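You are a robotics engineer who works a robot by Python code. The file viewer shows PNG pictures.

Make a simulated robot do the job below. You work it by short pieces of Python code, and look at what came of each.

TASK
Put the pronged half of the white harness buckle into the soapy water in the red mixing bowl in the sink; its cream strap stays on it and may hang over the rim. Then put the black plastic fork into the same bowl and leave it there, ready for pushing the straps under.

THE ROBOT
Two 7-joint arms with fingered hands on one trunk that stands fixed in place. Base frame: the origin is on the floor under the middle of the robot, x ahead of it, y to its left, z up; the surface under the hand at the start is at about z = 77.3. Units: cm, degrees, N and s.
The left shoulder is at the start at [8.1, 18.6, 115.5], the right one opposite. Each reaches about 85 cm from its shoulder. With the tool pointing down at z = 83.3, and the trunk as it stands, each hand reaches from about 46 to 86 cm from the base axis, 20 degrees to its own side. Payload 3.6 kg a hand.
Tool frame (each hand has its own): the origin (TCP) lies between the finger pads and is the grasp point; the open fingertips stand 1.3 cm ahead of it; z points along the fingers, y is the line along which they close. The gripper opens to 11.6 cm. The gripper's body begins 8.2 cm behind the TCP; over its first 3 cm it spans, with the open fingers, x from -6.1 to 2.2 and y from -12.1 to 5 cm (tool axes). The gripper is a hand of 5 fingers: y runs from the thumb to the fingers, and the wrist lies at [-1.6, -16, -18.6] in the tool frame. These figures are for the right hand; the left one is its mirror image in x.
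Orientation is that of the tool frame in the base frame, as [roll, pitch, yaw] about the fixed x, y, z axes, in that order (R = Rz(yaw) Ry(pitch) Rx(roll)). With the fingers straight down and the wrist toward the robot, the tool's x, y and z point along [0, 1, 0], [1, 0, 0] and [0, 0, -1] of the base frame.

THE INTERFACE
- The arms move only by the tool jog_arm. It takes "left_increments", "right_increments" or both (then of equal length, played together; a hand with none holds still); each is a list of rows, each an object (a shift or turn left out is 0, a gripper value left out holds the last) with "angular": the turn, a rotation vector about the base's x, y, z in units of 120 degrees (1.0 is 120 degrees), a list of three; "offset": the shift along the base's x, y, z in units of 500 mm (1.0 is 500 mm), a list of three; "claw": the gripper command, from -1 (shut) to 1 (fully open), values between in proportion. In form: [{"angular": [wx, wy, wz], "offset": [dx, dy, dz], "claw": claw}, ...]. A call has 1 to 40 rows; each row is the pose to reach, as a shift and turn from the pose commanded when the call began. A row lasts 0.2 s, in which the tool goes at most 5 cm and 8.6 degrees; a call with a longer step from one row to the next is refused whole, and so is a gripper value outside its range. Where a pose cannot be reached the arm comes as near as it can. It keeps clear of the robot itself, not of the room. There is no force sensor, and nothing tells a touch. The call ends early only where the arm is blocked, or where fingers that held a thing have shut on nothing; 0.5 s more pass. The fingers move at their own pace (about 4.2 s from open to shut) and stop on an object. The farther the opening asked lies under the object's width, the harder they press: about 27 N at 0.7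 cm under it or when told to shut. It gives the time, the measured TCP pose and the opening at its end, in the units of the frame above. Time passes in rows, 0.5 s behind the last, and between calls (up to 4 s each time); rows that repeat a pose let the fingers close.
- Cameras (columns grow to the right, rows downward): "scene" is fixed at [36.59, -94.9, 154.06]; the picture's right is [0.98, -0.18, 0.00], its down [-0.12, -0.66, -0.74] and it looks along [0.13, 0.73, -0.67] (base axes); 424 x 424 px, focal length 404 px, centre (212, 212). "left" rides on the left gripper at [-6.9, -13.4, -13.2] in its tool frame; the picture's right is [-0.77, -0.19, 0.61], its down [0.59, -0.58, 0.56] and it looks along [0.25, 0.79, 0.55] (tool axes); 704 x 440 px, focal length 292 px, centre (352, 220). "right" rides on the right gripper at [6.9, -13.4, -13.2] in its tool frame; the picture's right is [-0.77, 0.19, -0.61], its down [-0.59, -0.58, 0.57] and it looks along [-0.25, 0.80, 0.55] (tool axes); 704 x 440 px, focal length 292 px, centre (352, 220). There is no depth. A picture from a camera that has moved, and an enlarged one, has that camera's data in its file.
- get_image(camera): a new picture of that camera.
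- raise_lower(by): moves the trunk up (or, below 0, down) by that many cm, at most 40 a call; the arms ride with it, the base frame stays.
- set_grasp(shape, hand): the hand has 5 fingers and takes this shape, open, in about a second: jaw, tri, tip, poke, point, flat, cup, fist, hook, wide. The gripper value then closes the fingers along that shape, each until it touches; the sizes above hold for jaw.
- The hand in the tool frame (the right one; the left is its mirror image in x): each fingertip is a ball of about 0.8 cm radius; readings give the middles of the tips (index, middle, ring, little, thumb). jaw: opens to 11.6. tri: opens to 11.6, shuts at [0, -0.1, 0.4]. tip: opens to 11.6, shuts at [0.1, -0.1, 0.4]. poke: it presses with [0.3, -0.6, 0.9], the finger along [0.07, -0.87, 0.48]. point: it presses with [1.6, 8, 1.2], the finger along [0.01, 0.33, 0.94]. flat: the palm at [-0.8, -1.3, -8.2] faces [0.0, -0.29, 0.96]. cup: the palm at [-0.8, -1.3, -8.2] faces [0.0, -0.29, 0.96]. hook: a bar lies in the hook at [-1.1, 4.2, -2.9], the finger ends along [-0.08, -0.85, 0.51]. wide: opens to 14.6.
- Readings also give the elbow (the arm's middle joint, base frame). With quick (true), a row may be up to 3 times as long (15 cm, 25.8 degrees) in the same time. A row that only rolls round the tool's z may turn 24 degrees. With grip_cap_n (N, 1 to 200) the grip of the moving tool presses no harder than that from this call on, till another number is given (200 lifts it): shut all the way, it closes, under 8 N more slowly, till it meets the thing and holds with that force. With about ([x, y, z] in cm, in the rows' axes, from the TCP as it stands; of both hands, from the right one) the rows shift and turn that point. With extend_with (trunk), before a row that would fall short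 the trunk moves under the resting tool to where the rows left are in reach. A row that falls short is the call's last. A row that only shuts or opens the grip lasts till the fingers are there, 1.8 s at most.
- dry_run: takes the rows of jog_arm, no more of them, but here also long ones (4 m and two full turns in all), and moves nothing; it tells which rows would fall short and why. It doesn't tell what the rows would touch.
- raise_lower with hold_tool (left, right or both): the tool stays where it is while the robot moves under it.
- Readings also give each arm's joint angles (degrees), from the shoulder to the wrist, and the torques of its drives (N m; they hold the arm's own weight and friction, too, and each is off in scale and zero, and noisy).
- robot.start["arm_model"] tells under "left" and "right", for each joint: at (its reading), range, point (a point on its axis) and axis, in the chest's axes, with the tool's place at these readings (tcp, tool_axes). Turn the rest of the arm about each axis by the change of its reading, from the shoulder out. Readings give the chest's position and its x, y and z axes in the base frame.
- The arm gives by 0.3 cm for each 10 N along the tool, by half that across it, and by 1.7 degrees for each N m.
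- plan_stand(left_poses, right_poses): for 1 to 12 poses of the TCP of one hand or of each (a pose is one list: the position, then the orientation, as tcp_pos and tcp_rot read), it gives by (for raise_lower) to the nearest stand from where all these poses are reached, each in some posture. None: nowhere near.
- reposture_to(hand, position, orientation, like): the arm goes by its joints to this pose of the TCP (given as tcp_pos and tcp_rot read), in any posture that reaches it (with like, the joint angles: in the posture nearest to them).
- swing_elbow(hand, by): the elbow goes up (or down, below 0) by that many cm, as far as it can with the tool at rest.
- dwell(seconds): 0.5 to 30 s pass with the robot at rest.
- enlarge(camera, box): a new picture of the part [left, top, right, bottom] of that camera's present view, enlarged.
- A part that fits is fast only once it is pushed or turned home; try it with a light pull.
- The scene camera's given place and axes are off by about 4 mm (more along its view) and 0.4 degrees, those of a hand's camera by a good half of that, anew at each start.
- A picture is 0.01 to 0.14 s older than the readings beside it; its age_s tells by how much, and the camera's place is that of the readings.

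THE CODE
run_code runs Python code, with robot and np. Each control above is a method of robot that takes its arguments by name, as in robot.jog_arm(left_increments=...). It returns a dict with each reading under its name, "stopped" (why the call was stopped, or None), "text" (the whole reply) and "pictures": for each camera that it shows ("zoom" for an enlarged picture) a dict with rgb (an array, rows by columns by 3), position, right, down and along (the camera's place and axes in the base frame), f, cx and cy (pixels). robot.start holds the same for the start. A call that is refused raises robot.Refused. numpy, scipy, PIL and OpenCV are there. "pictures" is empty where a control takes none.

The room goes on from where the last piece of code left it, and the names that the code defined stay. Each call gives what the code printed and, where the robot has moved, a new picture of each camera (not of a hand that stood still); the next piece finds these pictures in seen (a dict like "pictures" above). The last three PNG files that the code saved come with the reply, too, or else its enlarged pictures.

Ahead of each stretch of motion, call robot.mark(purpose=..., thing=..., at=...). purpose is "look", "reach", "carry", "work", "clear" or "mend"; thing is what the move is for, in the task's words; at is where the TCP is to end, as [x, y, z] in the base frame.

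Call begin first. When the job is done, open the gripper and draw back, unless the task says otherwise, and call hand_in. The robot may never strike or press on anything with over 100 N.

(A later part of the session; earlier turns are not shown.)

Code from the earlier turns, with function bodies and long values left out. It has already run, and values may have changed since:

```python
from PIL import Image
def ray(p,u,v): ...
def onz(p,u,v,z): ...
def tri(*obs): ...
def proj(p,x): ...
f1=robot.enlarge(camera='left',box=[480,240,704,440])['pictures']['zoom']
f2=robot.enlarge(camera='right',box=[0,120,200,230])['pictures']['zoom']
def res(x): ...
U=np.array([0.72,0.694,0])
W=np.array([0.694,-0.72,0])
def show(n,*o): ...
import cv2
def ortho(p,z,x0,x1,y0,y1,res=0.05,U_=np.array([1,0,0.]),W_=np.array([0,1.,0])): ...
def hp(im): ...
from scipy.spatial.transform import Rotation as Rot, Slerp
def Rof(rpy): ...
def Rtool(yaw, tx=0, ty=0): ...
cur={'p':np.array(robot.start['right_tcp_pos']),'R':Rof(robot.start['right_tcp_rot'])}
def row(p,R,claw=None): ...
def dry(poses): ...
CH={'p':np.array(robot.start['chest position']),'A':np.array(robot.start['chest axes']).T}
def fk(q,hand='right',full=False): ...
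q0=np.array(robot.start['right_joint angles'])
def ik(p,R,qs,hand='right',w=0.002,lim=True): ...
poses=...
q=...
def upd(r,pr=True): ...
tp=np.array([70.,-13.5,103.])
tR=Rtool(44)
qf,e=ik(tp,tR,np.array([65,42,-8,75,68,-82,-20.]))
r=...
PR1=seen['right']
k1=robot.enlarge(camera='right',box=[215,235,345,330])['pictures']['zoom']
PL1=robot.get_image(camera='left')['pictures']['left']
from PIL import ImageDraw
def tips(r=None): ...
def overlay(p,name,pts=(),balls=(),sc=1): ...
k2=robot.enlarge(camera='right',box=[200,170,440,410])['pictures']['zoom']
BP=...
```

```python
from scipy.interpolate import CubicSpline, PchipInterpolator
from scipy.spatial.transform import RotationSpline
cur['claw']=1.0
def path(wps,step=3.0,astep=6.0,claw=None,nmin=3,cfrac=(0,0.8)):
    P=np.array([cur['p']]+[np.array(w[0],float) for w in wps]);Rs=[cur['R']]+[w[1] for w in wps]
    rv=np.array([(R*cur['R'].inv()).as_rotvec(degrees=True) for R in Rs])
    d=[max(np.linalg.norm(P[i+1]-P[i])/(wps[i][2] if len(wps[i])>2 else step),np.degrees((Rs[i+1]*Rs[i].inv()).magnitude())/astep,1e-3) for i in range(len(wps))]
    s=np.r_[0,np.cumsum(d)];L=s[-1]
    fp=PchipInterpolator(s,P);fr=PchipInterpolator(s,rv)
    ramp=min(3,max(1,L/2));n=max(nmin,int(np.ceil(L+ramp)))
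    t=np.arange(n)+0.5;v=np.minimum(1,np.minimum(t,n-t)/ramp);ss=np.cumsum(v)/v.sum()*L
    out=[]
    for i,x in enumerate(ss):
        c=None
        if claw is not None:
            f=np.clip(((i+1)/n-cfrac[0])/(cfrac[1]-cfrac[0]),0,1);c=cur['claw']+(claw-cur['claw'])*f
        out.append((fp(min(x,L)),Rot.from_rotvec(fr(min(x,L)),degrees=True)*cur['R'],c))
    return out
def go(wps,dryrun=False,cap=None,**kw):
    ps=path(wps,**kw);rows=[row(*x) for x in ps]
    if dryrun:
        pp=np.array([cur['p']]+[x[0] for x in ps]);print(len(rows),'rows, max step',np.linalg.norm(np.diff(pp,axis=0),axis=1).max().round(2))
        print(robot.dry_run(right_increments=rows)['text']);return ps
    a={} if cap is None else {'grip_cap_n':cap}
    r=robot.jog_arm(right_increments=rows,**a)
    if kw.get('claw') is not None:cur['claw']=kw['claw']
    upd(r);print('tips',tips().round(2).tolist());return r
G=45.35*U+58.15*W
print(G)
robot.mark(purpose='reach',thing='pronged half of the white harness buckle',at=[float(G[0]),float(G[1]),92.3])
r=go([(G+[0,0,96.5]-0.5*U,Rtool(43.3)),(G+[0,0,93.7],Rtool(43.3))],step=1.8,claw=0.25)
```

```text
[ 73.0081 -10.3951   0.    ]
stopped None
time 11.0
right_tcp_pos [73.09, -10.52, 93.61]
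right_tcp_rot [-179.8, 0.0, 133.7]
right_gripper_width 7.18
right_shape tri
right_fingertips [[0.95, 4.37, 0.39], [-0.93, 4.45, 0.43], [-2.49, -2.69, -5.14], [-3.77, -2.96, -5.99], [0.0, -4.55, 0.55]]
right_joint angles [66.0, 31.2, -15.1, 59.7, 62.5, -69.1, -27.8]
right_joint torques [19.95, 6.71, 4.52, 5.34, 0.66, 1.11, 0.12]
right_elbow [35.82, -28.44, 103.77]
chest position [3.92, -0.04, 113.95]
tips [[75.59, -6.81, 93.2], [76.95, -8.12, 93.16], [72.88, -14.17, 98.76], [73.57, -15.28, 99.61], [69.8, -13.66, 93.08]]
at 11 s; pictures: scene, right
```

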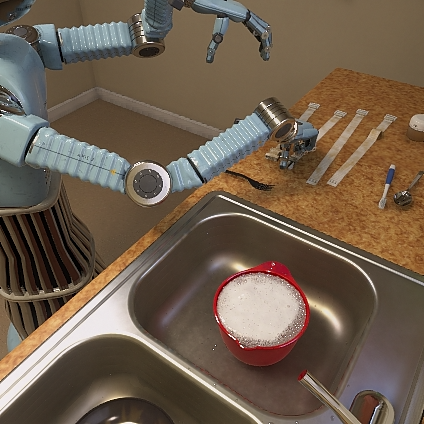

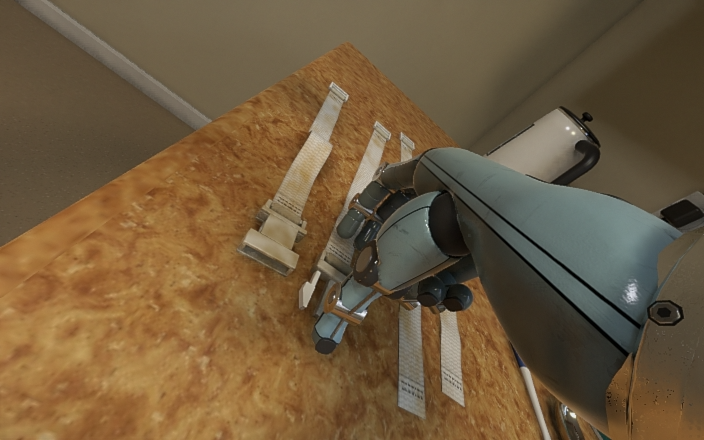

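```python
PR2=seen['right']
m1=robot.enlarge(camera='right',box=[230,190,410,365])['pictures']['zoom']
m2=robot.enlarge(camera='left',box=[430,200,560,310])['pictures']['zoom']
m3=robot.enlarge(camera='scene',box=[255,125,325,195])['pictures']['zoom']
overlay(m1,'a.png',BP,tips()[[0,1,4]],2);overlay(m2,'b.png',BP,tips()[[0,1,4]]);overlay(m3,'c.png',BP,tips()[[0,1,4]])
def ncc(pa,pb,z,box,res=0.05):
    a=hp(ortho(pa,z,*box,res,U,W));b=hp(ortho(pb,z,*box,res,U,W))
    m=cv2.matchTemplate(a,b[12:-12,12:-12],cv2.TM_CCOEFF_NORMED);j,i=np.unravel_index(m.argmax(),m.shape)
    return round(float(m[12,12]),2),round(float(m.max()),2),round((i-12)*res,2),round((j-12)*res,2)
for z in np.arange(90.4,91.5,0.15):
    print(round(z,2),'R1-R2',ncc(PR1,PR2,z,(37,43,48,55)),'R0-R2',ncc(f2,PR2,z,(37,43,48,55)),'L-R2',ncc(f1,PR2,z,(37,43,48,55)),'R0-R1',ncc(f2,PR1,z,(37,43,48,55)))
```

```text
90.4 R1-R2 (0.76, 0.96, np.float64(0.05), np.float64(0.1)) R0-R2 (0.09, 0.91, np.float64(0.4), np.float64(0.25)) L-R2 (0.34, 0.94, np.float64(0.0), np.float64(0.3)) R0-R1 (0.19, 0.98, np.float64(0.35), np.float64(0.15))
90.55 R1-R2 (0.77, 0.97, np.float64(0.05), np.float64(0.1)) R0-R2 (0.17, 0.93, np.float64(0.3), np.float64(0.25)) L-R2 (0.44, 0.96, np.float64(0.05), np.float64(0.25)) R0-R1 (0.35, 0.98, np.float64(0.25), np.float64(0.15))
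90.7 R1-R2 (0.77, 0.97, np.float64(0.05), np.float64(0.1)) R0-R2 (0.29, 0.94, np.float64(0.25), np.float64(0.2)) L-R2 (0.55, 0.97, np.float64(0.05), np.float64(0.2)) R0-R1 (0.57, 0.98, np.float64(0.2), np.float64(0.1))
90.85 R1-R2 (0.77, 0.98, np.float64(0.05), np.float64(0.1)) R0-R2 (0.44, 0.97, np.float64(0.15), np.float64(0.2)) L-R2 (0.64, 0.98, np.float64(0.1), np.float64(0.15)) R0-R1 (0.81, 0.99, np.float64(0.1), np.float64(0.1))
91.0 R1-R2 (0.77, 0.98, np.float64(0.05), np.float64(0.1)) R0-R2 (0.62, 0.97, np.float64(0.05), np.float64(0.2)) L-R2 (0.7, 0.99, np.float64(0.1), np.float64(0.1)) R0-R1 (0.95, 0.99, np.float64(0.0), np.float64(0.05))
91.15 R1-R2 (0.78, 0.99, np.float64(0.05), np.float64(0.1)) R0-R2 (0.73, 0.98, np.float64(0.0), np.float64(0.15)) L-R2 (0.71, 0.99, np.float64(0.15), np.float64(0.05)) R0-R1 (0.89, 0.99, np.float64(-0.1), np.float64(0.05))
91.3 R1-R2 (0.78, 0.99, np.float64(0.05), np.float64(0.1)) R0-R2 (0.69, 0.99, np.float64(-0.1), np.float64(0.15)) L-R2 (0.65, 0.98, np.float64(0.2), np.float64(0.0)) R0-R1 (0.67, 0.99, np.float64(-0.15), np.float64(0.0))
91.45 R1-R2 (0.77, 0.98, np.float64(0.05), np.float64(0.1)) R0-R2 (0.54, 0.99, np.float64(-0.2), np.float64(0.1)) L-R2 (0.56, 0.98, np.float64(0.2), np.float64(-0.05)) R0-R1 (0.42, 1.0, np.float64(-0.25), np.float64(0.0))
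at 11 s; pictures: a.png, b.png, c.png
```

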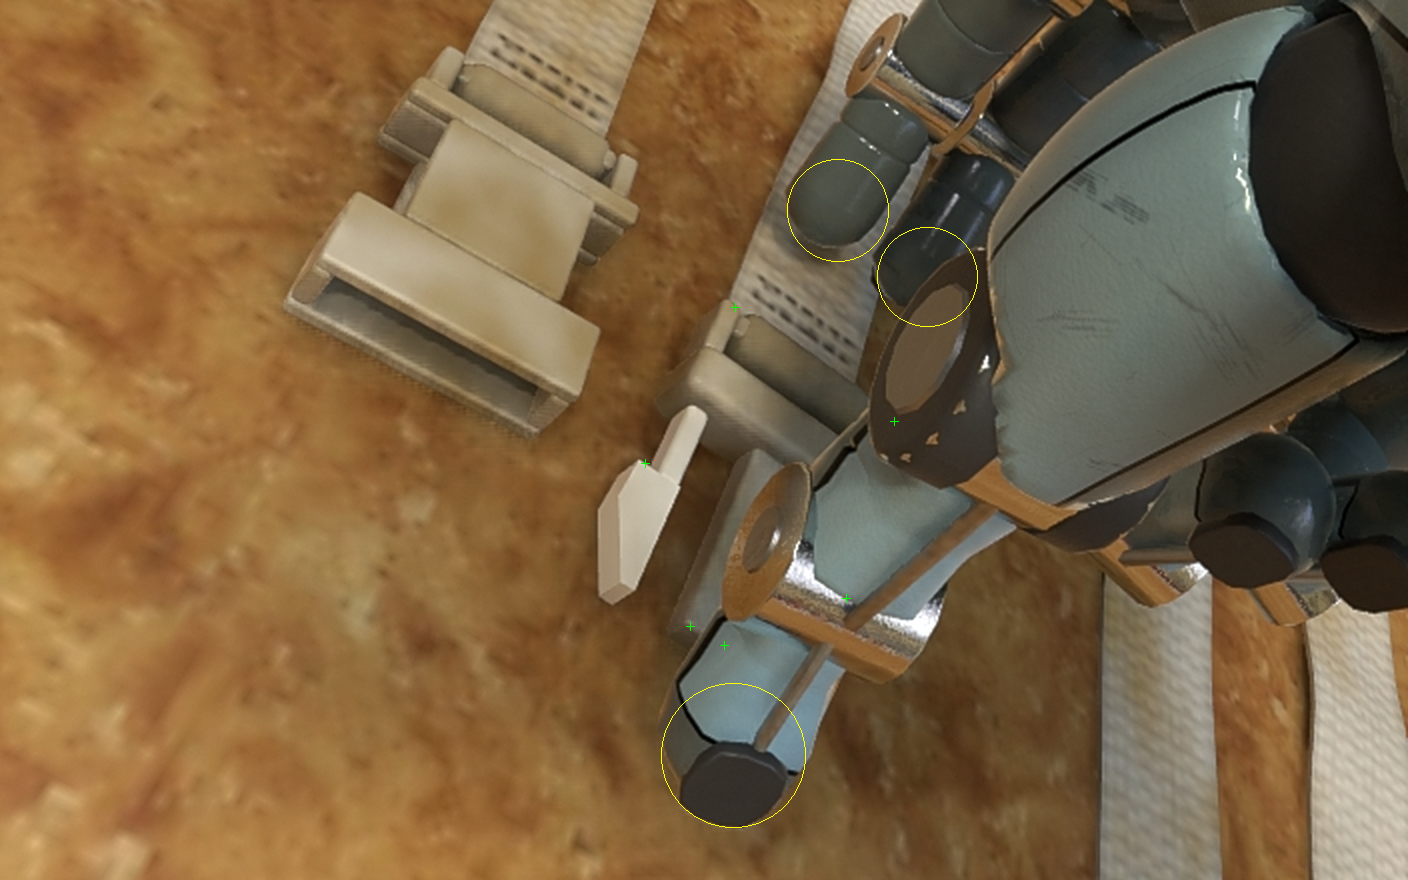

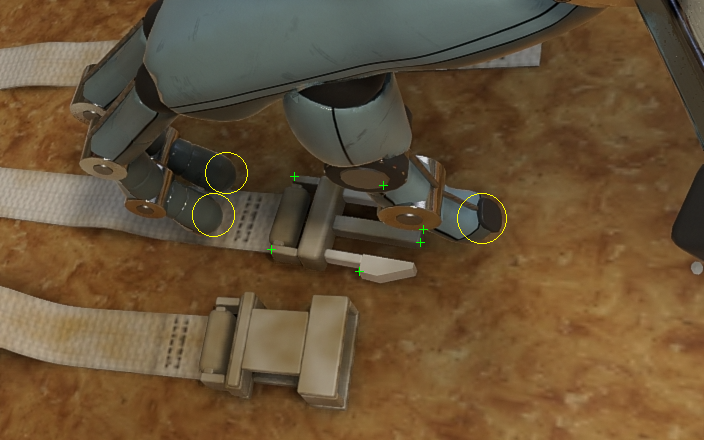

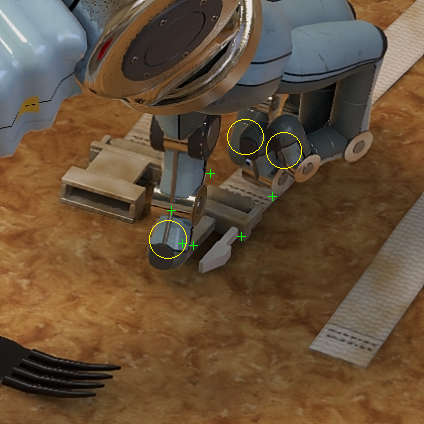

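```python
G=45.35*U+58.08*W
r=go([(G+[0,0,92.43],Rtool(43.3))],step=0.8,claw=0.12)
r=robot.jog_arm(right_increments=[{'claw':-0.45}]*2,grip_cap_n=8);cur['claw']=-0.45;upd(r);print(tips().round(2))
m1=robot.enlarge(camera='right',box=[230,190,410,365])['pictures']['zoom']
m2=robot.enlarge(camera='left',box=[430,200,560,310])['pictures']['zoom']
m3=robot.enlarge(camera='scene',box=[255,125,325,195])['pictures']['zoom']
```

```text
stopped None
time 12.1
right_tcp_pos [72.99, -10.3, 92.82]
right_tcp_rot [179.4, -0.3, 133.1]
right_gripper_width 6.35
right_shape tri
right_fingertips [[0.9, 4.03, 0.34], [-0.91, 4.02, 0.43], [-2.48, -2.67, -5.15], [-3.77, -2.96, -5.99], [0.04, -4.13, 0.5]]
right_joint angles [64.4, 30.9, -14.9, 60.8, 62.1, -67.8, -27.2]
right_joint torques [17.2, 5.52, 3.01, 4.04, 0.44, 0.56, 0.0]
right_elbow [35.09, -28.35, 102.98]
chest position [3.88, -0.05, 113.96]
tips [[75.32, -6.89, 92.53], [76.55, -8.21, 92.43], [72.71, -13.99, 97.93], [73.38, -15.14, 98.76], [69.95, -13.09, 92.28]]
stopped None
time 17.5
right_tcp_pos [72.98, -10.26, 92.8]
right_tcp_rot [179.5, -0.4, 133.1]
right_gripper_width 4.23
right_shape tri
right_fingertips [[1.0, 2.91, 0.4], [-0.9, 2.95, 0.47], [-2.59, -2.84, -5.86], [-3.74, -2.83, -6.67], [-0.03, -2.89, 0.52]]
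right_joint angles [64.5, 30.9, -15.0, 60.7, 62.1, -67.9, -27.2]
right_joint torques [17.69, 5.77, 3.21, 4.36, 0.27, 0.63, -0.04]
right_elbow [35.1, -28.23, 102.6]
chest position [3.88, -0.04, 113.96]
[[ 74.42  -7.54  92.43]
 [ 75.75  -8.9   92.35]
 [ 72.67 -14.16  98.62]
 [ 73.46 -15.    99.42]
 [ 70.89 -12.25  92.25]]
at 18 s; pictures: scene, right, 032_zoom.png, 033_zoom.png, 034_zoom.png
```

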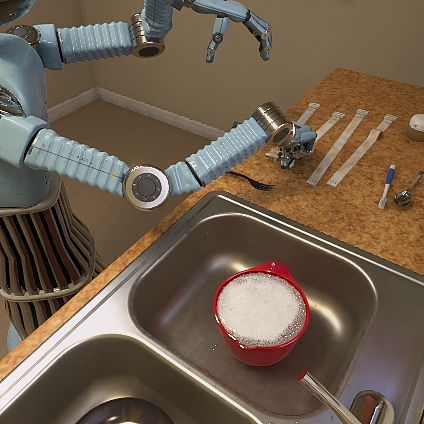

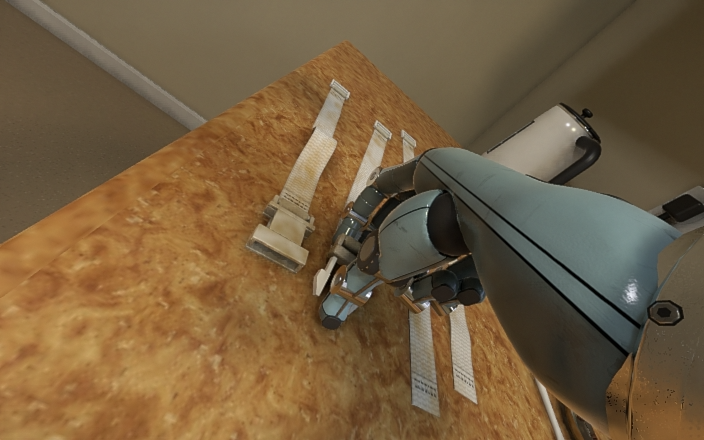

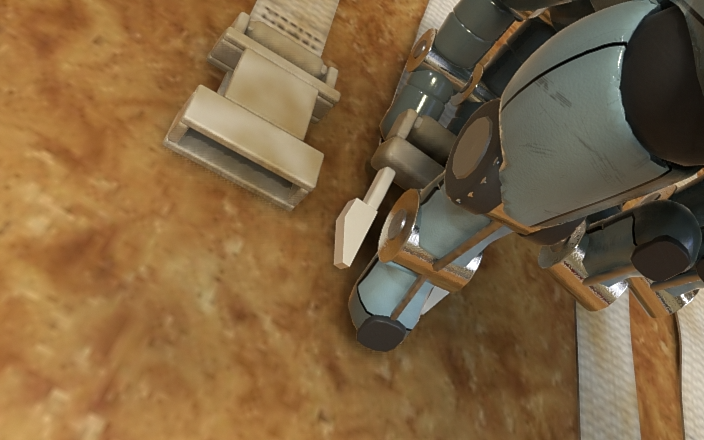

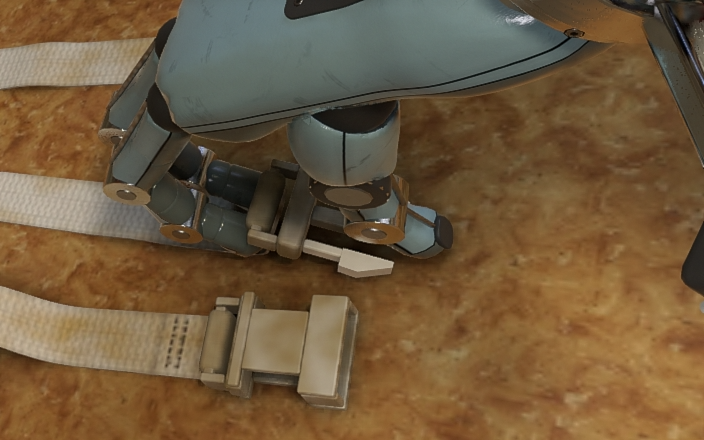

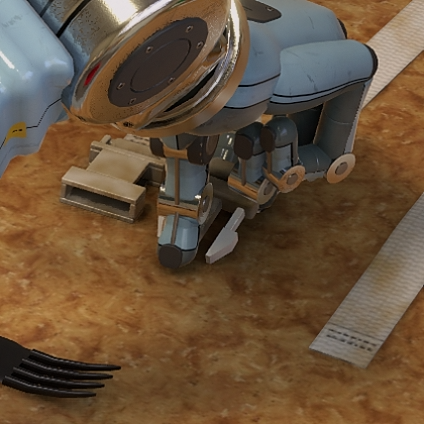

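```python
n1=robot.enlarge(camera='right',box=[295,215,385,335])['pictures']['zoom']
n2=robot.enlarge(camera='left',box=[445,225,530,280])['pictures']['zoom']
show('near prong tip top',(m2,392,267),(m1,347,259))
show('near tab rear out',(m2,338,264),(m1,357,198))
show('rear top near',(m2,249,236),(m1,409,109))
show('bar top front near',(m2,299,249),(m1,388,142))
for t in tips()[[0,1,4]]:print(t@U,t@W,t[2])
overlay(n1,'a.png',[],tips()[[0,1,4]],2);overlay(n2,'b.png',[],tips()[[0,1,4]],2)
```

```text
near prong tip top           [ 70.8  -10.58  91.66] [0.06, 0.06] u 43.63 w 56.75
near tab rear out            [71.69 -9.2  92.04] [0.12, 0.12] u 45.23 w 56.38
rear top near                [73.77 -7.33 93.29] [0.11, 0.11] u 48.03 w 56.47
bar top front near           [71.99 -8.45 93.61] [0.1, 0.1] u 45.97 w 56.05
48.353088003563975 57.075867305137116 92.43239983788006
48.36562804885396 58.97576163503173 92.34948886739865
42.53968385895708 58.018878169513236 92.25460396074406
at 20 s; pictures: a.png, b.png
```

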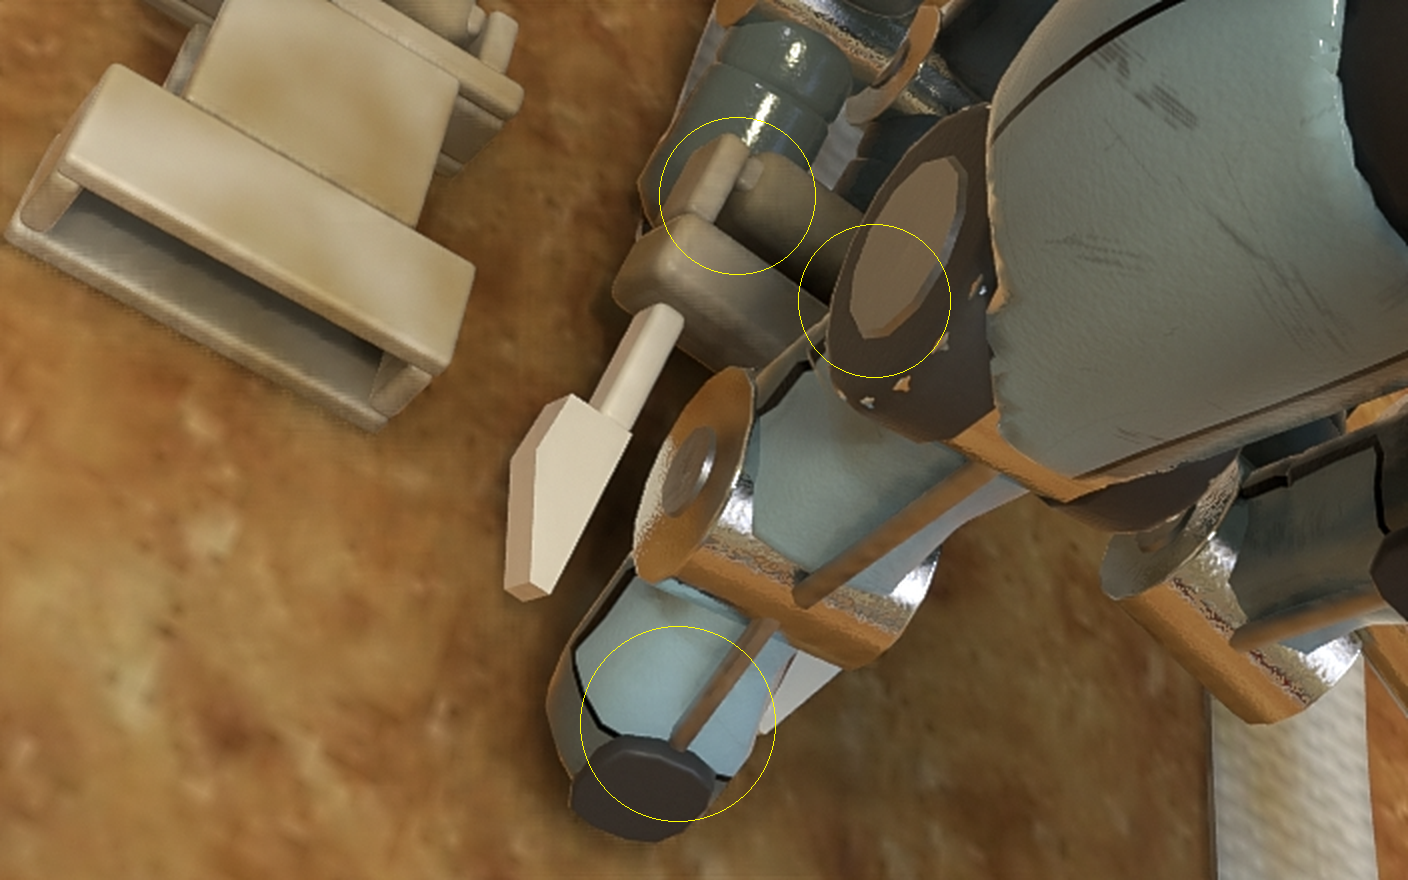

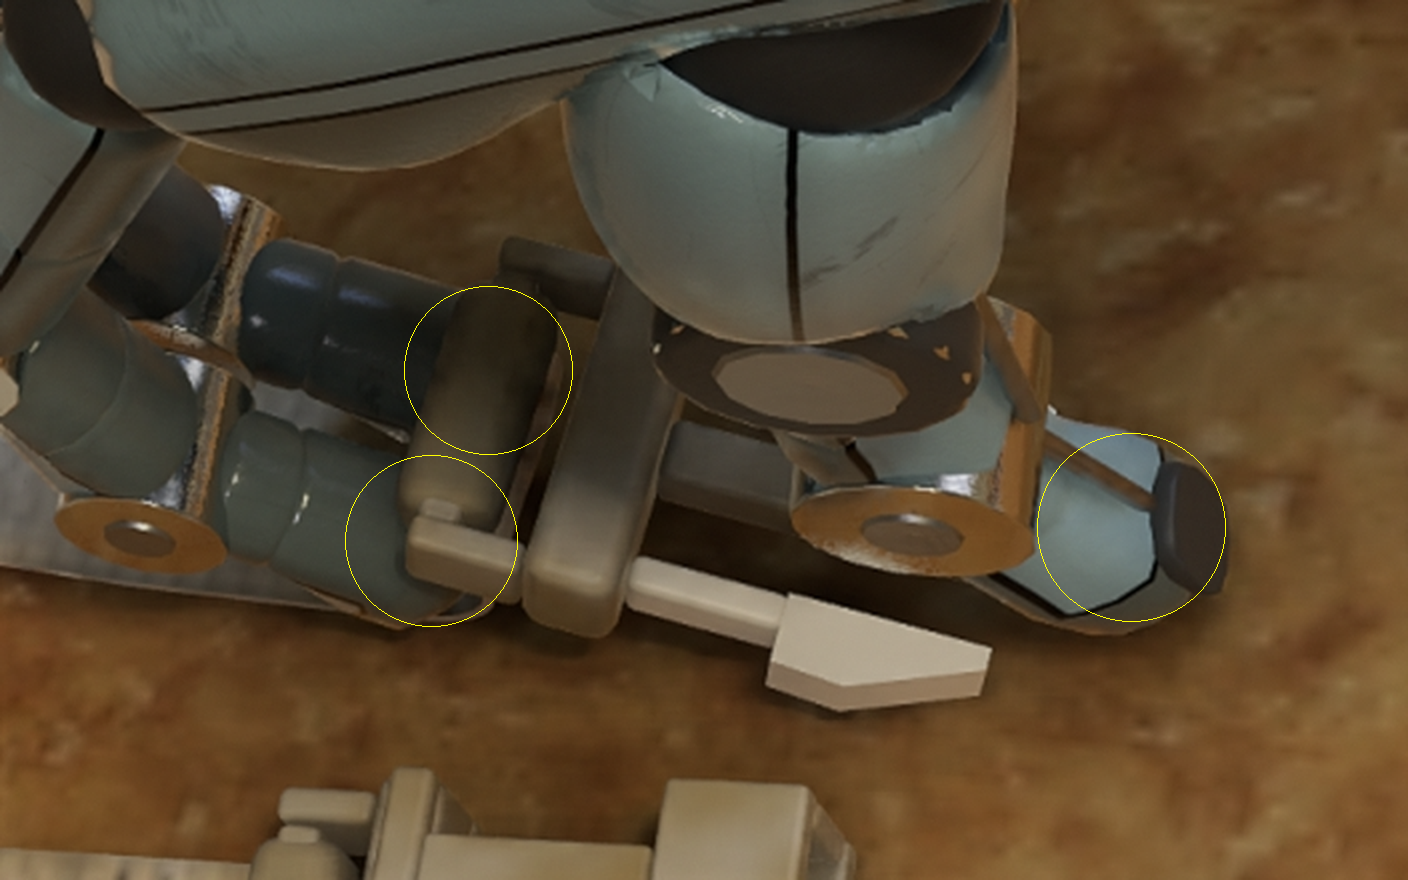

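```python
robot.mark(purpose='carry',thing='pronged half of the white harness buckle',at=[53,-51.5,90.5])
r=go([(cur['p']+[0,0,3.2],cur['R'])],step=1.0)
n1b=robot.enlarge(camera='right',box=[295,215,385,335])['pictures']['zoom']
m2=robot.enlarge(camera='left',box=[430,200,560,310])['pictures']['zoom']
m3=robot.enlarge(camera='scene',box=[255,115,335,195])['pictures']['zoom']
```

```text
stopped None
time 21.5
right_tcp_pos [72.86, -10.24, 95.72]
right_tcp_rot [179.7, -0.2, 133.2]
right_gripper_width 3.13
right_shape tri
right_fingertips [[0.98, 2.43, 0.37], [-0.9, 2.45, 0.43], [-2.55, -2.68, -5.07], [-3.74, -2.9, -5.98], [-0.03, -2.45, 0.4]]
right_joint angles [67.2, 31.9, -14.7, 61.4, 62.3, -70.8, -25.3]
right_joint torques [20.47, 6.02, 4.61, 5.29, 0.63, 1.22, -0.01]
right_elbow [35.87, -28.61, 104.24]
chest position [3.92, -0.04, 113.95]
tips [[73.96, -7.86, 95.37], [75.26, -9.22, 95.3], [72.64, -13.96, 100.77], [73.3, -14.99, 101.67], [71.1, -11.94, 95.31]]
at 21 s; pictures: scene, right, 039_zoom.png, 040_zoom.png, 041_zoom.png
```

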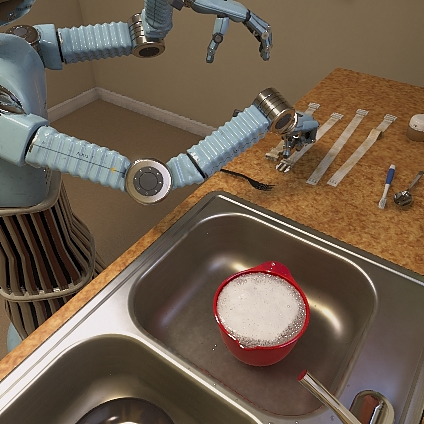

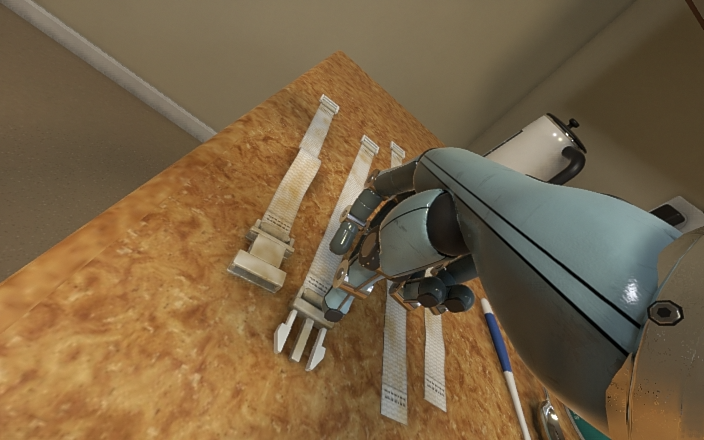

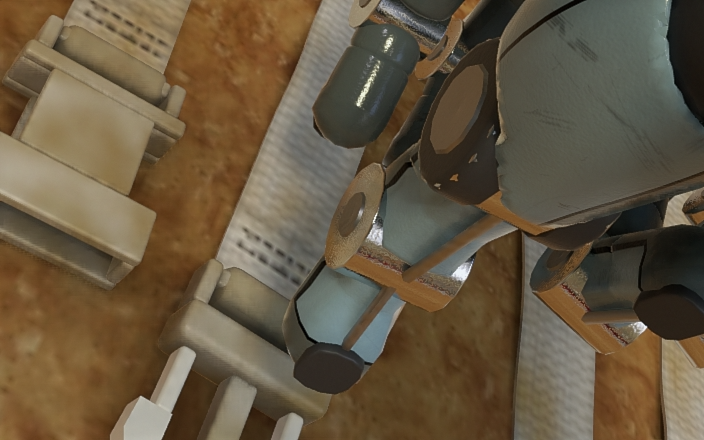

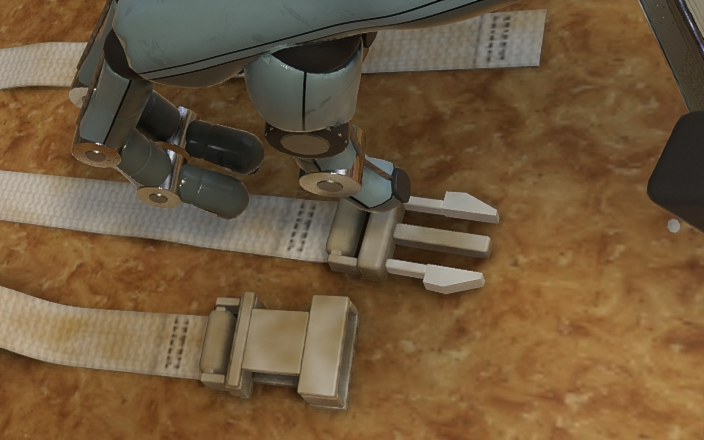

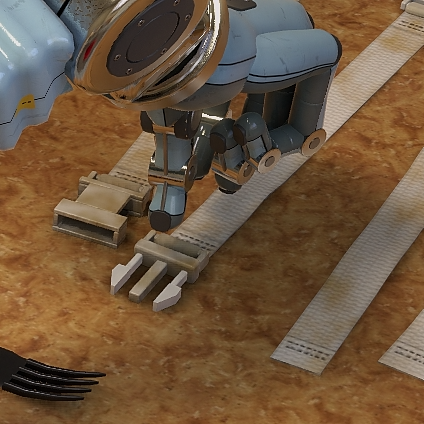

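```python
PR3=seen['right']
def totool(x): return cur['R'].inv().apply(np.array(x)-cur['p']).round(2)
x=show('thumb IP disc',(m2,325,184),(n1b,353,213));print(totool(x))
x=show('thumb MP disc',(m2,306,142),(n1b,457,106));print(totool(x))
x=show('index DIP disc',(m2,159,198),(n1b,363,5));print(totool(x))
for p,uv in ((PR1,(352,159)),(PR2,(382,130)),(PR3,(370,144))):
    q=onz(p,*uv,91.6);print('tail',q.round(2),q@U,q@W)
s1=robot.enlarge(camera='right',box=[250,190,400,380])['pictures']['zoom']
s2=robot.enlarge(camera='left',box=[380,200,540,300])['pictures']['zoom']
s3=robot.enlarge(camera='scene',box=[262,100,352,190])['pictures']['zoom']
ims=[]
for p in (s2,PR3,s3):
    o=ortho(p,91.3,38,68,52,63,0.025,U,W)[::-1].copy()
    for u in range(38,68,2):
        cv2.line(o,(int((u-38)*40),0),(int((u-38)*40),12),(0,255,0),1);cv2.putText(o,str(u),(int((u-38)*40)+2,26),0,0.5,(0,255,0),1)
    for w in range(53,63):
        y=int((63-w)*40)
        for xx in range(0,1200,80):cv2.line(o,(xx-3,y),(xx+3,y),(0,255,0),1)
        cv2.putText(o,str(w),(8,y+5),0,0.5,(0,255,0),1)
    ims.append(o)
Image.fromarray(np.vstack(ims)).save('a.png');Image.fromarray(s3['rgb']).resize((848,848),Image.LANCZOS).save('b.png');Image.fromarray(s1['rgb']).resize((1408,880),Image.LANCZOS).save('c.png')
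```

```text
thumb IP disc                [ 71.21 -10.34  97.02] [0.06, 0.06] u 44.10 w 56.86
[ 1.06 -1.26 -1.3 ]
thumb MP disc                [ 70.1  -10.46 100.71] [0.08, 0.08] u 43.21 w 56.18
[ 1.75 -2.14 -5.  ]
index DIP disc               [75.09 -5.65 96.24] [0.1, 0.1] u 50.14 w 56.18
[ 1.82  4.77 -0.49]
tail [97.65 12.69 91.6 ] 79.1139993185116 58.636564453994694
tail [97.69 13.01 91.6 ] 79.36613371946679 58.43635118399126
tail [96.18 11.77 91.6 ] 77.41985551188087 58.27180130059286
at 21 s; pictures: a.png, b.png, c.png
```

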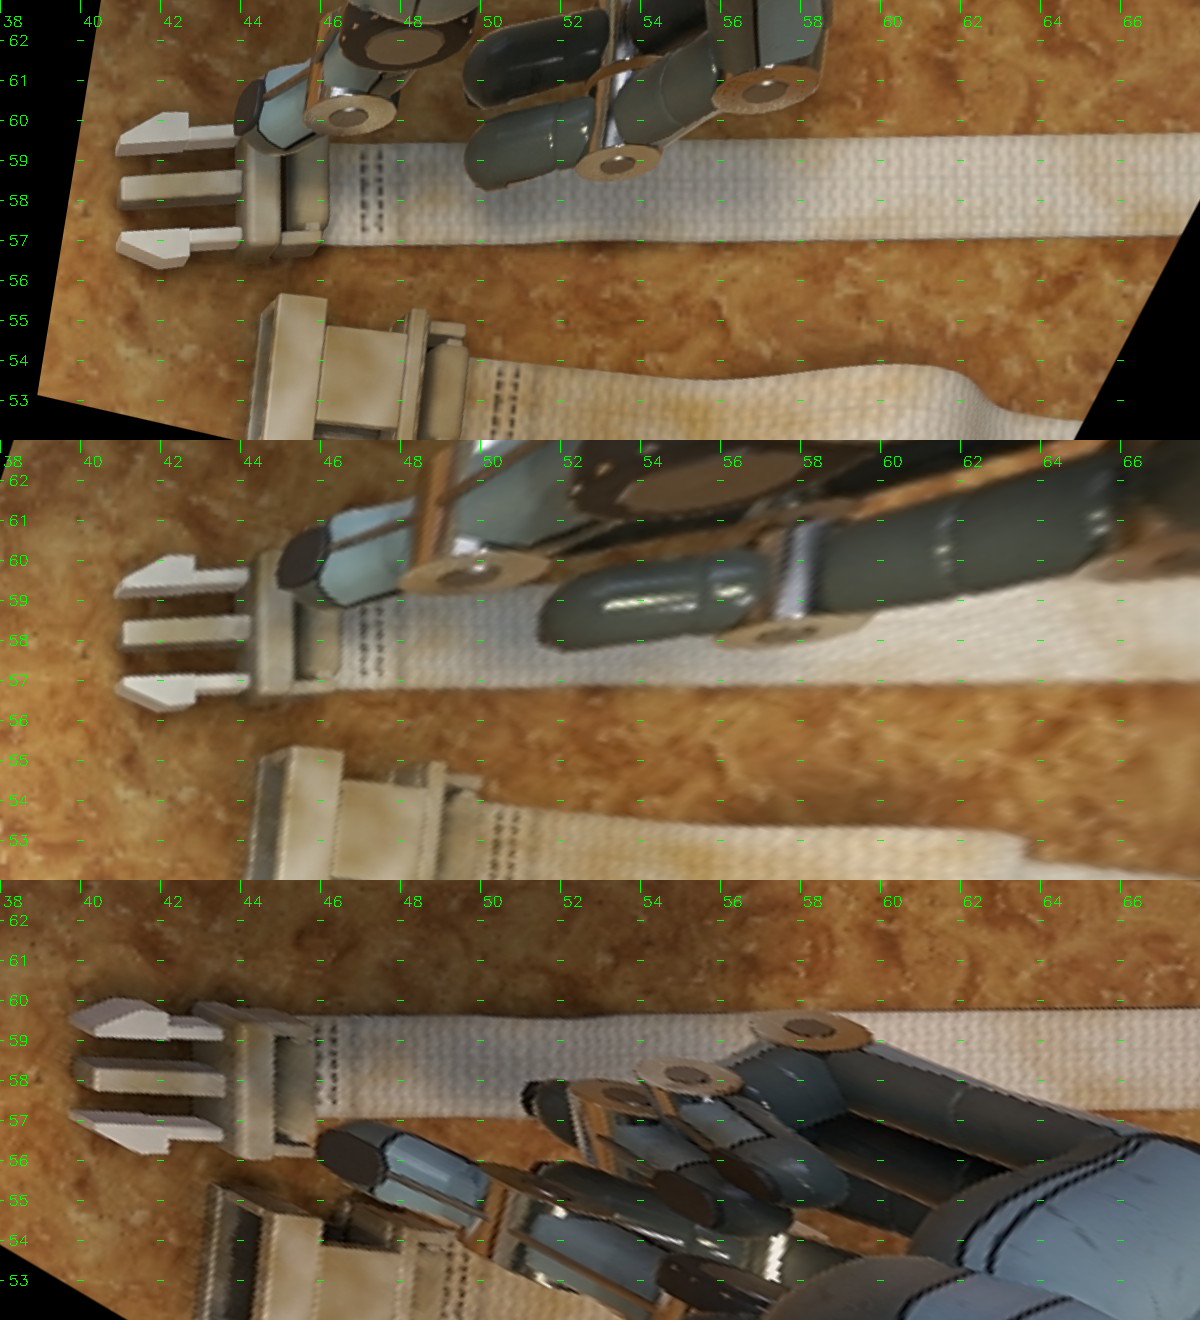

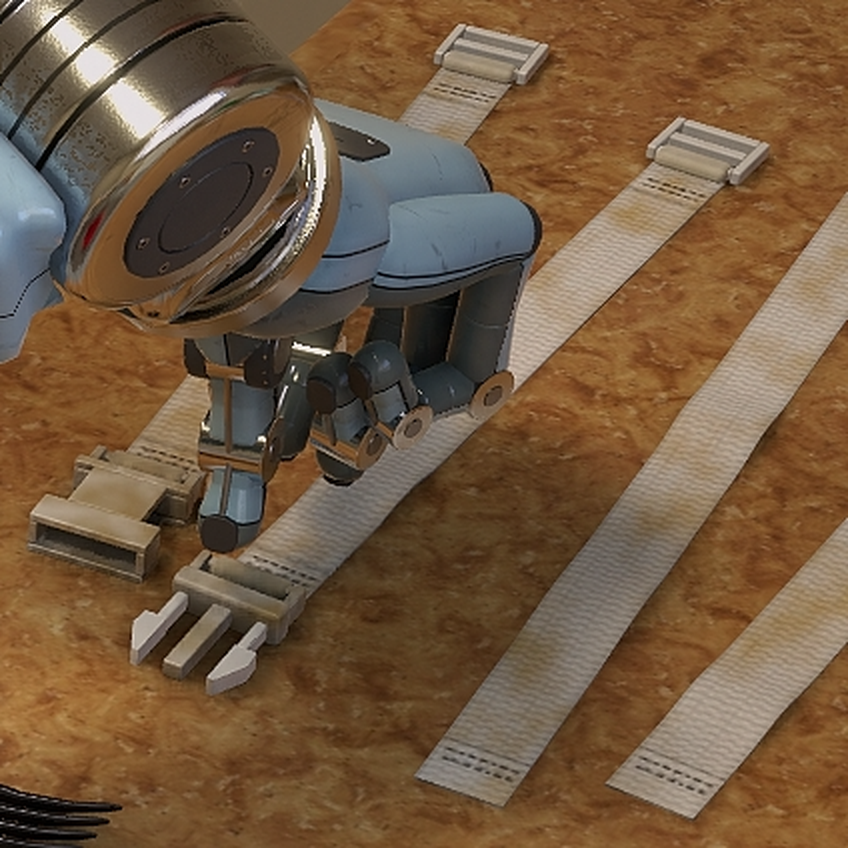

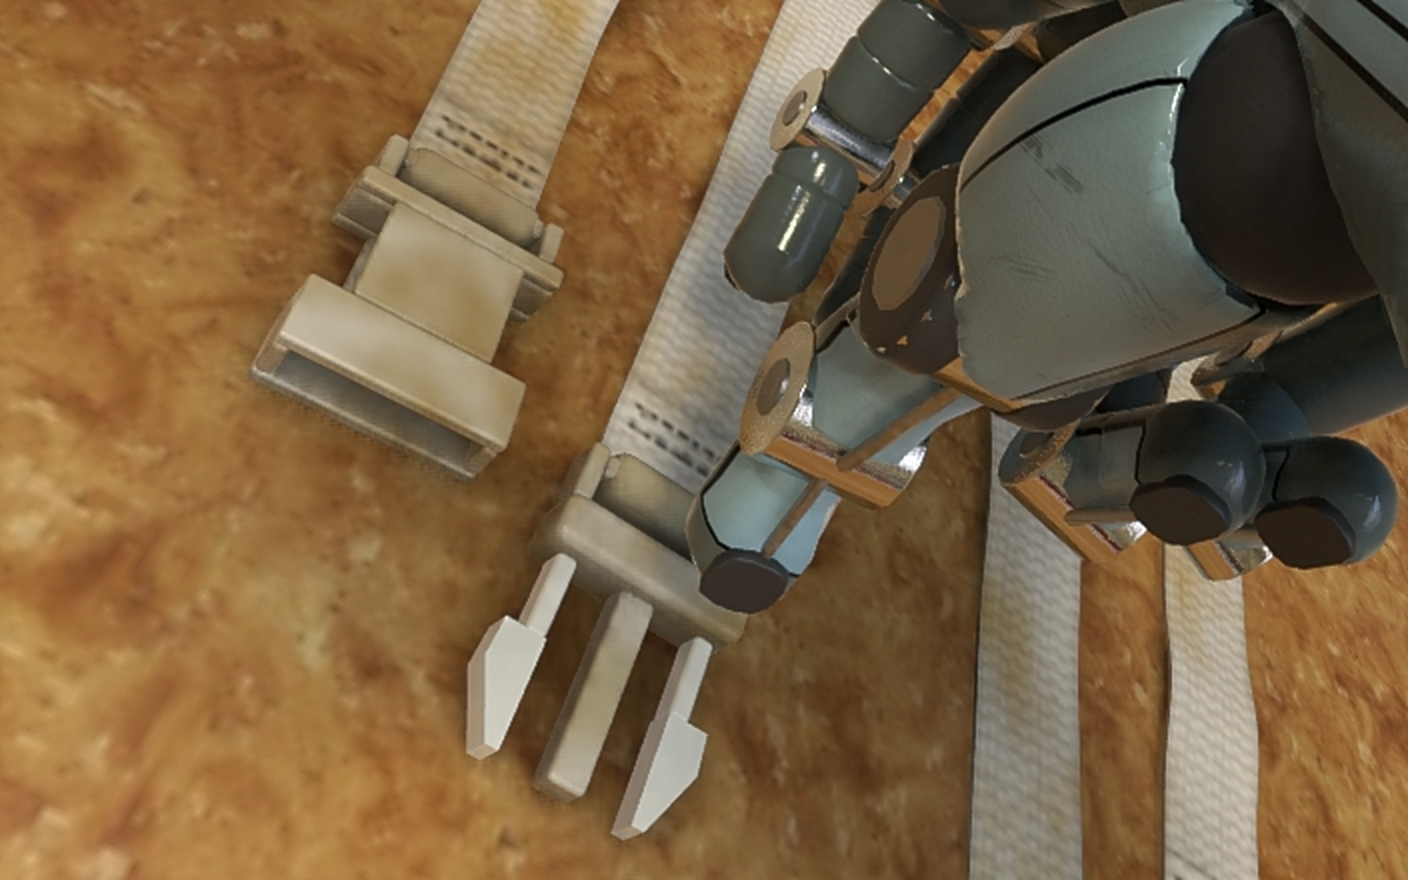

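```python
def jac_at(q,pt):
    P,R=fk(q);J=[]
    for i in range(7):
        dq=np.array(q,float);dq[i]+=0.01;P2,R2=fk(dq);J.append(((P2+R2.apply(pt))-(P+R.apply(pt)))/100/np.radians(0.01))
    return np.array(J)
qc=[64.4,30.9,-14.9,60.8,62.1,-67.8,-27.2]
free=(np.array([19.95,6.71,4.52,5.34,0.66,1.11,0.12])+np.array([20.1,6.02,4.61,5.29,0.63,1.18,-0.01]))/2
for con in ([17.2,5.52,3.01,4.04,0.44,0.56,0.0],[17.69,5.77,3.21,4.36,0.27,0.63,-0.04]):
    print((np.array(con)-free).round(2))
for y in (-4,0,4): print(y,(-4.3*jac_at(qc,[0,y,1.2])[:,2]).round(2))
for k in range(3):
    print(robot.get_image(camera='scene').keys());break
```

```text
[-2.82 -0.85 -1.55 -1.27 -0.2  -0.58 -0.06]
[-2.33 -0.6  -1.35 -0.95 -0.38 -0.52 -0.1 ]
-4 [-2.63 -0.58 -1.15 -1.18 -0.28 -0.44 -0.05]
0 [-2.76 -0.55 -1.29 -1.28 -0.36 -0.6  -0.05]
4 [-2.88 -0.52 -1.43 -1.38 -0.43 -0.75 -0.05]
dict_keys(['stopped', 'text', 'taken', 'pictures'])
at 21 s; pictures: none, as the robot has not moved
```

```python
G2=52.3*U+58.17*W
robot.mark(purpose='mend',thing='pronged half of the white harness buckle, by its cream strap',at=[float(G2[0]),float(G2[1]),92.9])
Rg=Rtool(43.6,1.6)
r=go([(G2+[0,0,95.0]-0.4*U,Rg,1.5),(G2+[0,0,92.4],Rg,0.7)],claw=0.2,cfrac=(0,0.5),cap=15)
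r=robot.jog_arm(right_increments=[{'claw':-0.4}]);cur['claw']=-0.4;upd(r);print(tips().round(2))
m1=robot.enlarge(camera='right',box=[230,190,410,400])['pictures']['zoom']
m2=robot.enlarge(camera='left',box=[400,190,540,300])['pictures']['zoom']
m3=robot.enlarge(camera='scene',box=[262,100,352,190])['pictures']['zoom']
```

```text
stopped None
time 24.4
right_tcp_pos [78.29, -5.34, 92.8]
right_tcp_rot [-179.1, 0.2, 133.5]
right_gripper_width 6.9
right_shape tri
right_fingertips [[0.87, 4.19, 0.41], [-0.9, 4.17, 0.35], [-2.61, -2.72, -5.13], [-3.74, -2.9, -5.98], [-0.11, -4.4, 0.54]]
right_joint angles [83.7, 20.3, -15.7, 23.2, 62.9, -59.3, -42.3]
right_joint torques [18.11, 4.82, 1.07, 4.16, 0.04, 0.47, -0.05]
right_elbow [39.03, -19.87, 110.72]
chest position [3.86, 0.03, 114.08]
tips [[80.73, -1.83, 92.32], [81.93, -3.13, 92.39], [78.16, -9.04, 97.98], [78.81, -9.97, 98.84], [75.17, -8.46, 92.33]]
stopped None
time 25.7
right_tcp_pos [78.16, -5.46, 92.7]
right_tcp_rot [-178.8, 0.2, 133.5]
right_gripper_width 2.21
right_shape tri
right_fingertips [[0.92, 1.7, 0.25], [-0.84, 1.65, 0.22], [-2.52, -2.78, -5.81], [-3.67, -2.88, -6.59], [-0.03, -1.6, 0.29]]
right_joint angles [83.8, 20.2, -15.8, 22.9, 62.8, -59.3, -42.3]
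right_joint torques [20.0, 5.25, 0.96, 4.63, 0.25, 0.37, 0.02]
right_elbow [39.21, -19.76, 110.72]
chest position [3.97, 0.13, 114.0]
[[78.76 -3.63 92.41]
 [79.93 -4.94 92.45]
 [77.95 -9.1  98.58]
 [78.68 -9.99 99.36]
 [77.02 -6.59 92.44]]
at 26 s; pictures: scene, right, 049_zoom.png, 050_zoom.png, 051_zoom.png
```

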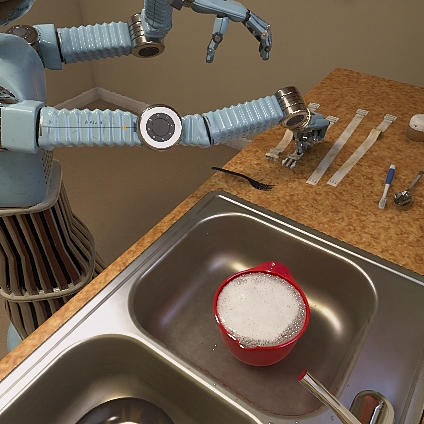

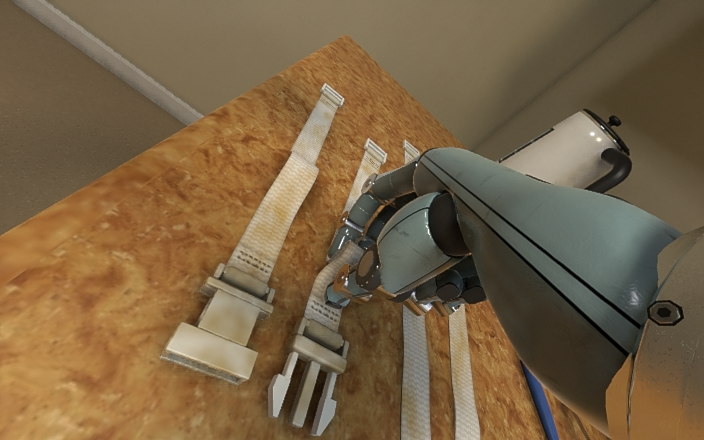

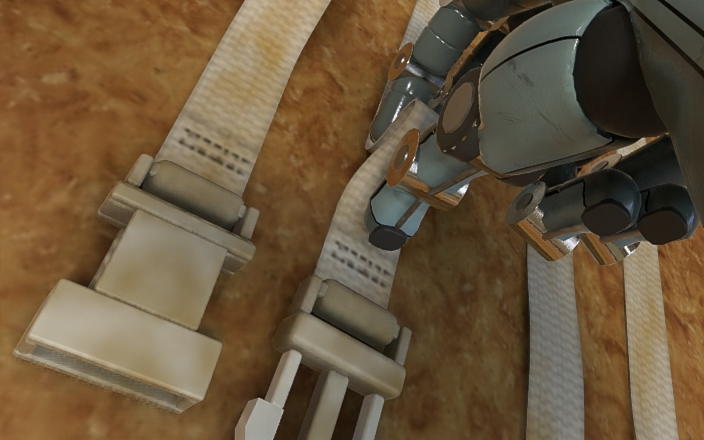

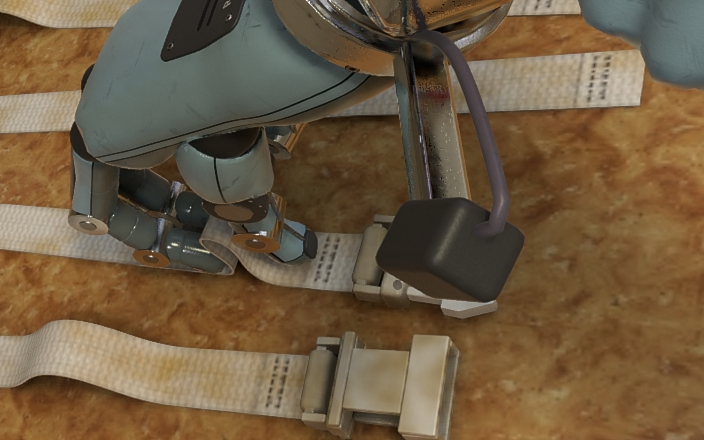

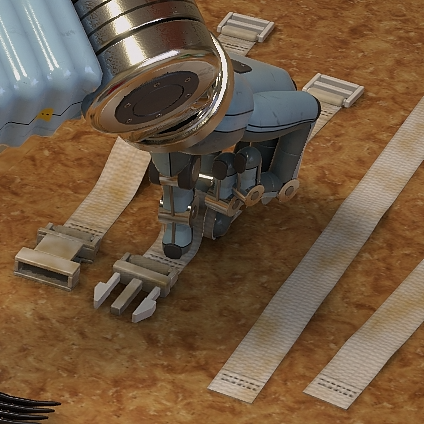

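```python
r=robot.jog_arm(right_increments=[{'claw':-1}]);cur['claw']=-1;upd(r);print(tips().round(2))
m1=robot.enlarge(camera='right',box=[290,200,410,330])['pictures']['zoom']
m2=robot.enlarge(camera='left',box=[405,210,495,270])['pictures']['zoom']
m3=robot.enlarge(camera='scene',box=[275,120,335,180])['pictures']['zoom']
```

```text
stopped None
time 26.9
right_tcp_pos [78.12, -5.49, 92.66]
right_tcp_rot [-178.6, 0.1, 133.4]
right_gripper_width 1.22
right_shape tri
right_fingertips [[0.92, 0.75, 0.29], [-0.98, 0.75, 0.31], [-2.54, -2.57, -6.3], [-3.77, -2.79, -7.13], [-0.03, -0.75, 0.18]]
right_joint angles [83.8, 20.2, -15.8, 22.8, 62.7, -59.3, -42.3]
right_joint torques [20.34, 5.63, 1.65, 4.52, 0.48, 0.35, 0.03]
right_elbow [39.21, -19.76, 110.72]
chest position [3.97, 0.13, 114.01]
[[ 78.03  -4.31  92.35]
 [ 79.33  -5.69  92.33]
 [ 78.1   -8.99  99.03]
 [ 78.8  -10.02  99.86]
 [ 77.59  -6.03  92.5 ]]
at 27 s; pictures: scene, right, 054_zoom.png, 055_zoom.png, 056_zoom.png
```

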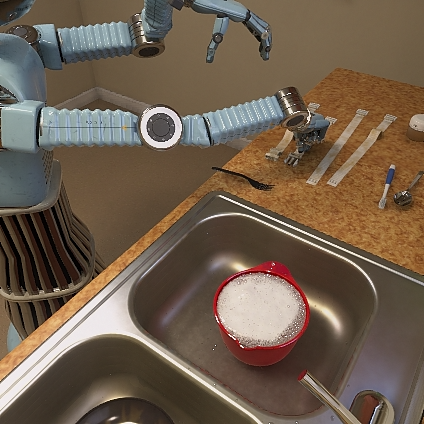

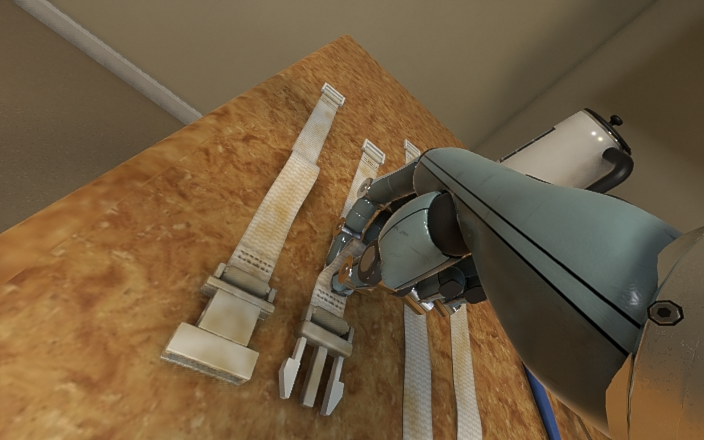

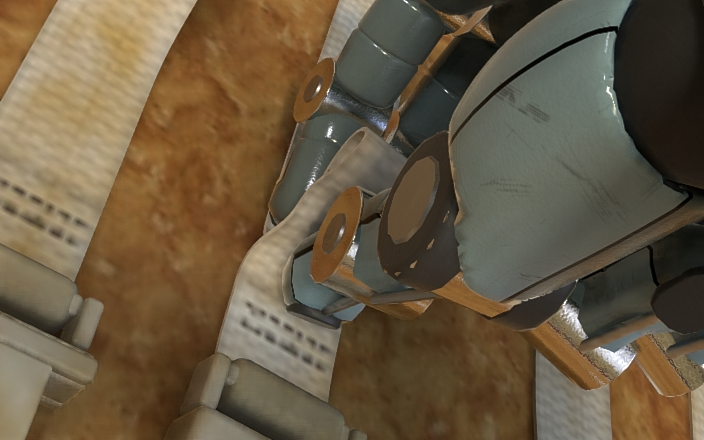

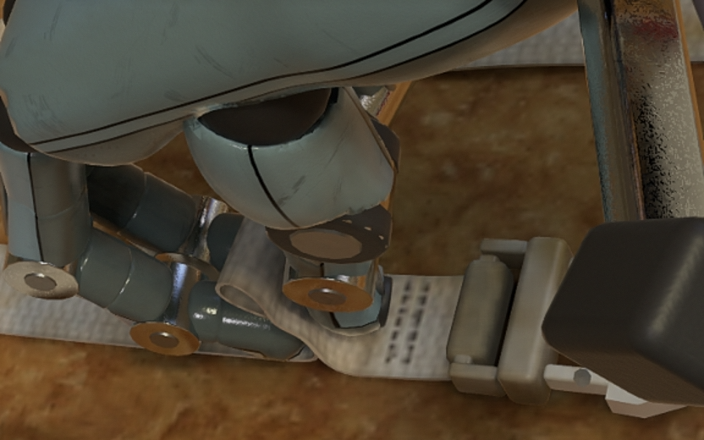

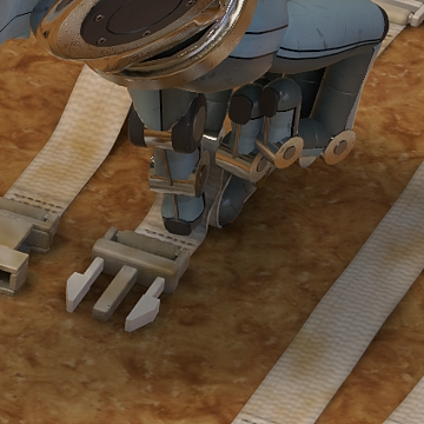

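```python
robot.mark(purpose='carry',thing='pronged half of the white harness buckle',at=[54,-51,91])
r=go([(51.8*U+58.2*W+[0,0,96],Rtool(43.5,1),1.5),(50.5*U+58.5*W+[0,0,104],Rtool(43.5,-3),2.2)])
m1=robot.enlarge(camera='right',box=[230,190,410,400])['pictures']['zoom']
m3=robot.enlarge(camera='scene',box=[262,80,372,190])['pictures']['zoom']
```

```text
stopped None
time 29.2
right_tcp_pos [77.09, -7.36, 103.68]
right_tcp_rot [177.4, 0.3, 133.6]
right_gripper_width 1.2
right_shape tri
right_fingertips [[0.94, 0.72, 0.45], [-1.04, 0.66, 0.41], [-2.6, -2.47, -6.52], [-3.78, -2.69, -7.07], [-0.03, -0.75, 0.18]]
right_joint angles [83.1, 27.8, -13.8, 42.4, 62.2, -70.3, -30.7]
right_joint torques [22.33, 6.24, 3.11, 5.06, 0.69, 1.28, -0.02]
right_elbow [38.76, -23.83, 111.85]
chest position [4.0, 0.1, 114.0]
tips [[76.98, -6.17, 103.26], [78.3, -7.65, 103.31], [76.86, -11.12, 110.09], [77.49, -12.15, 110.64], [76.57, -7.89, 103.47]]
at 29 s; pictures: scene, right, 059_zoom.png, 060_zoom.png
```

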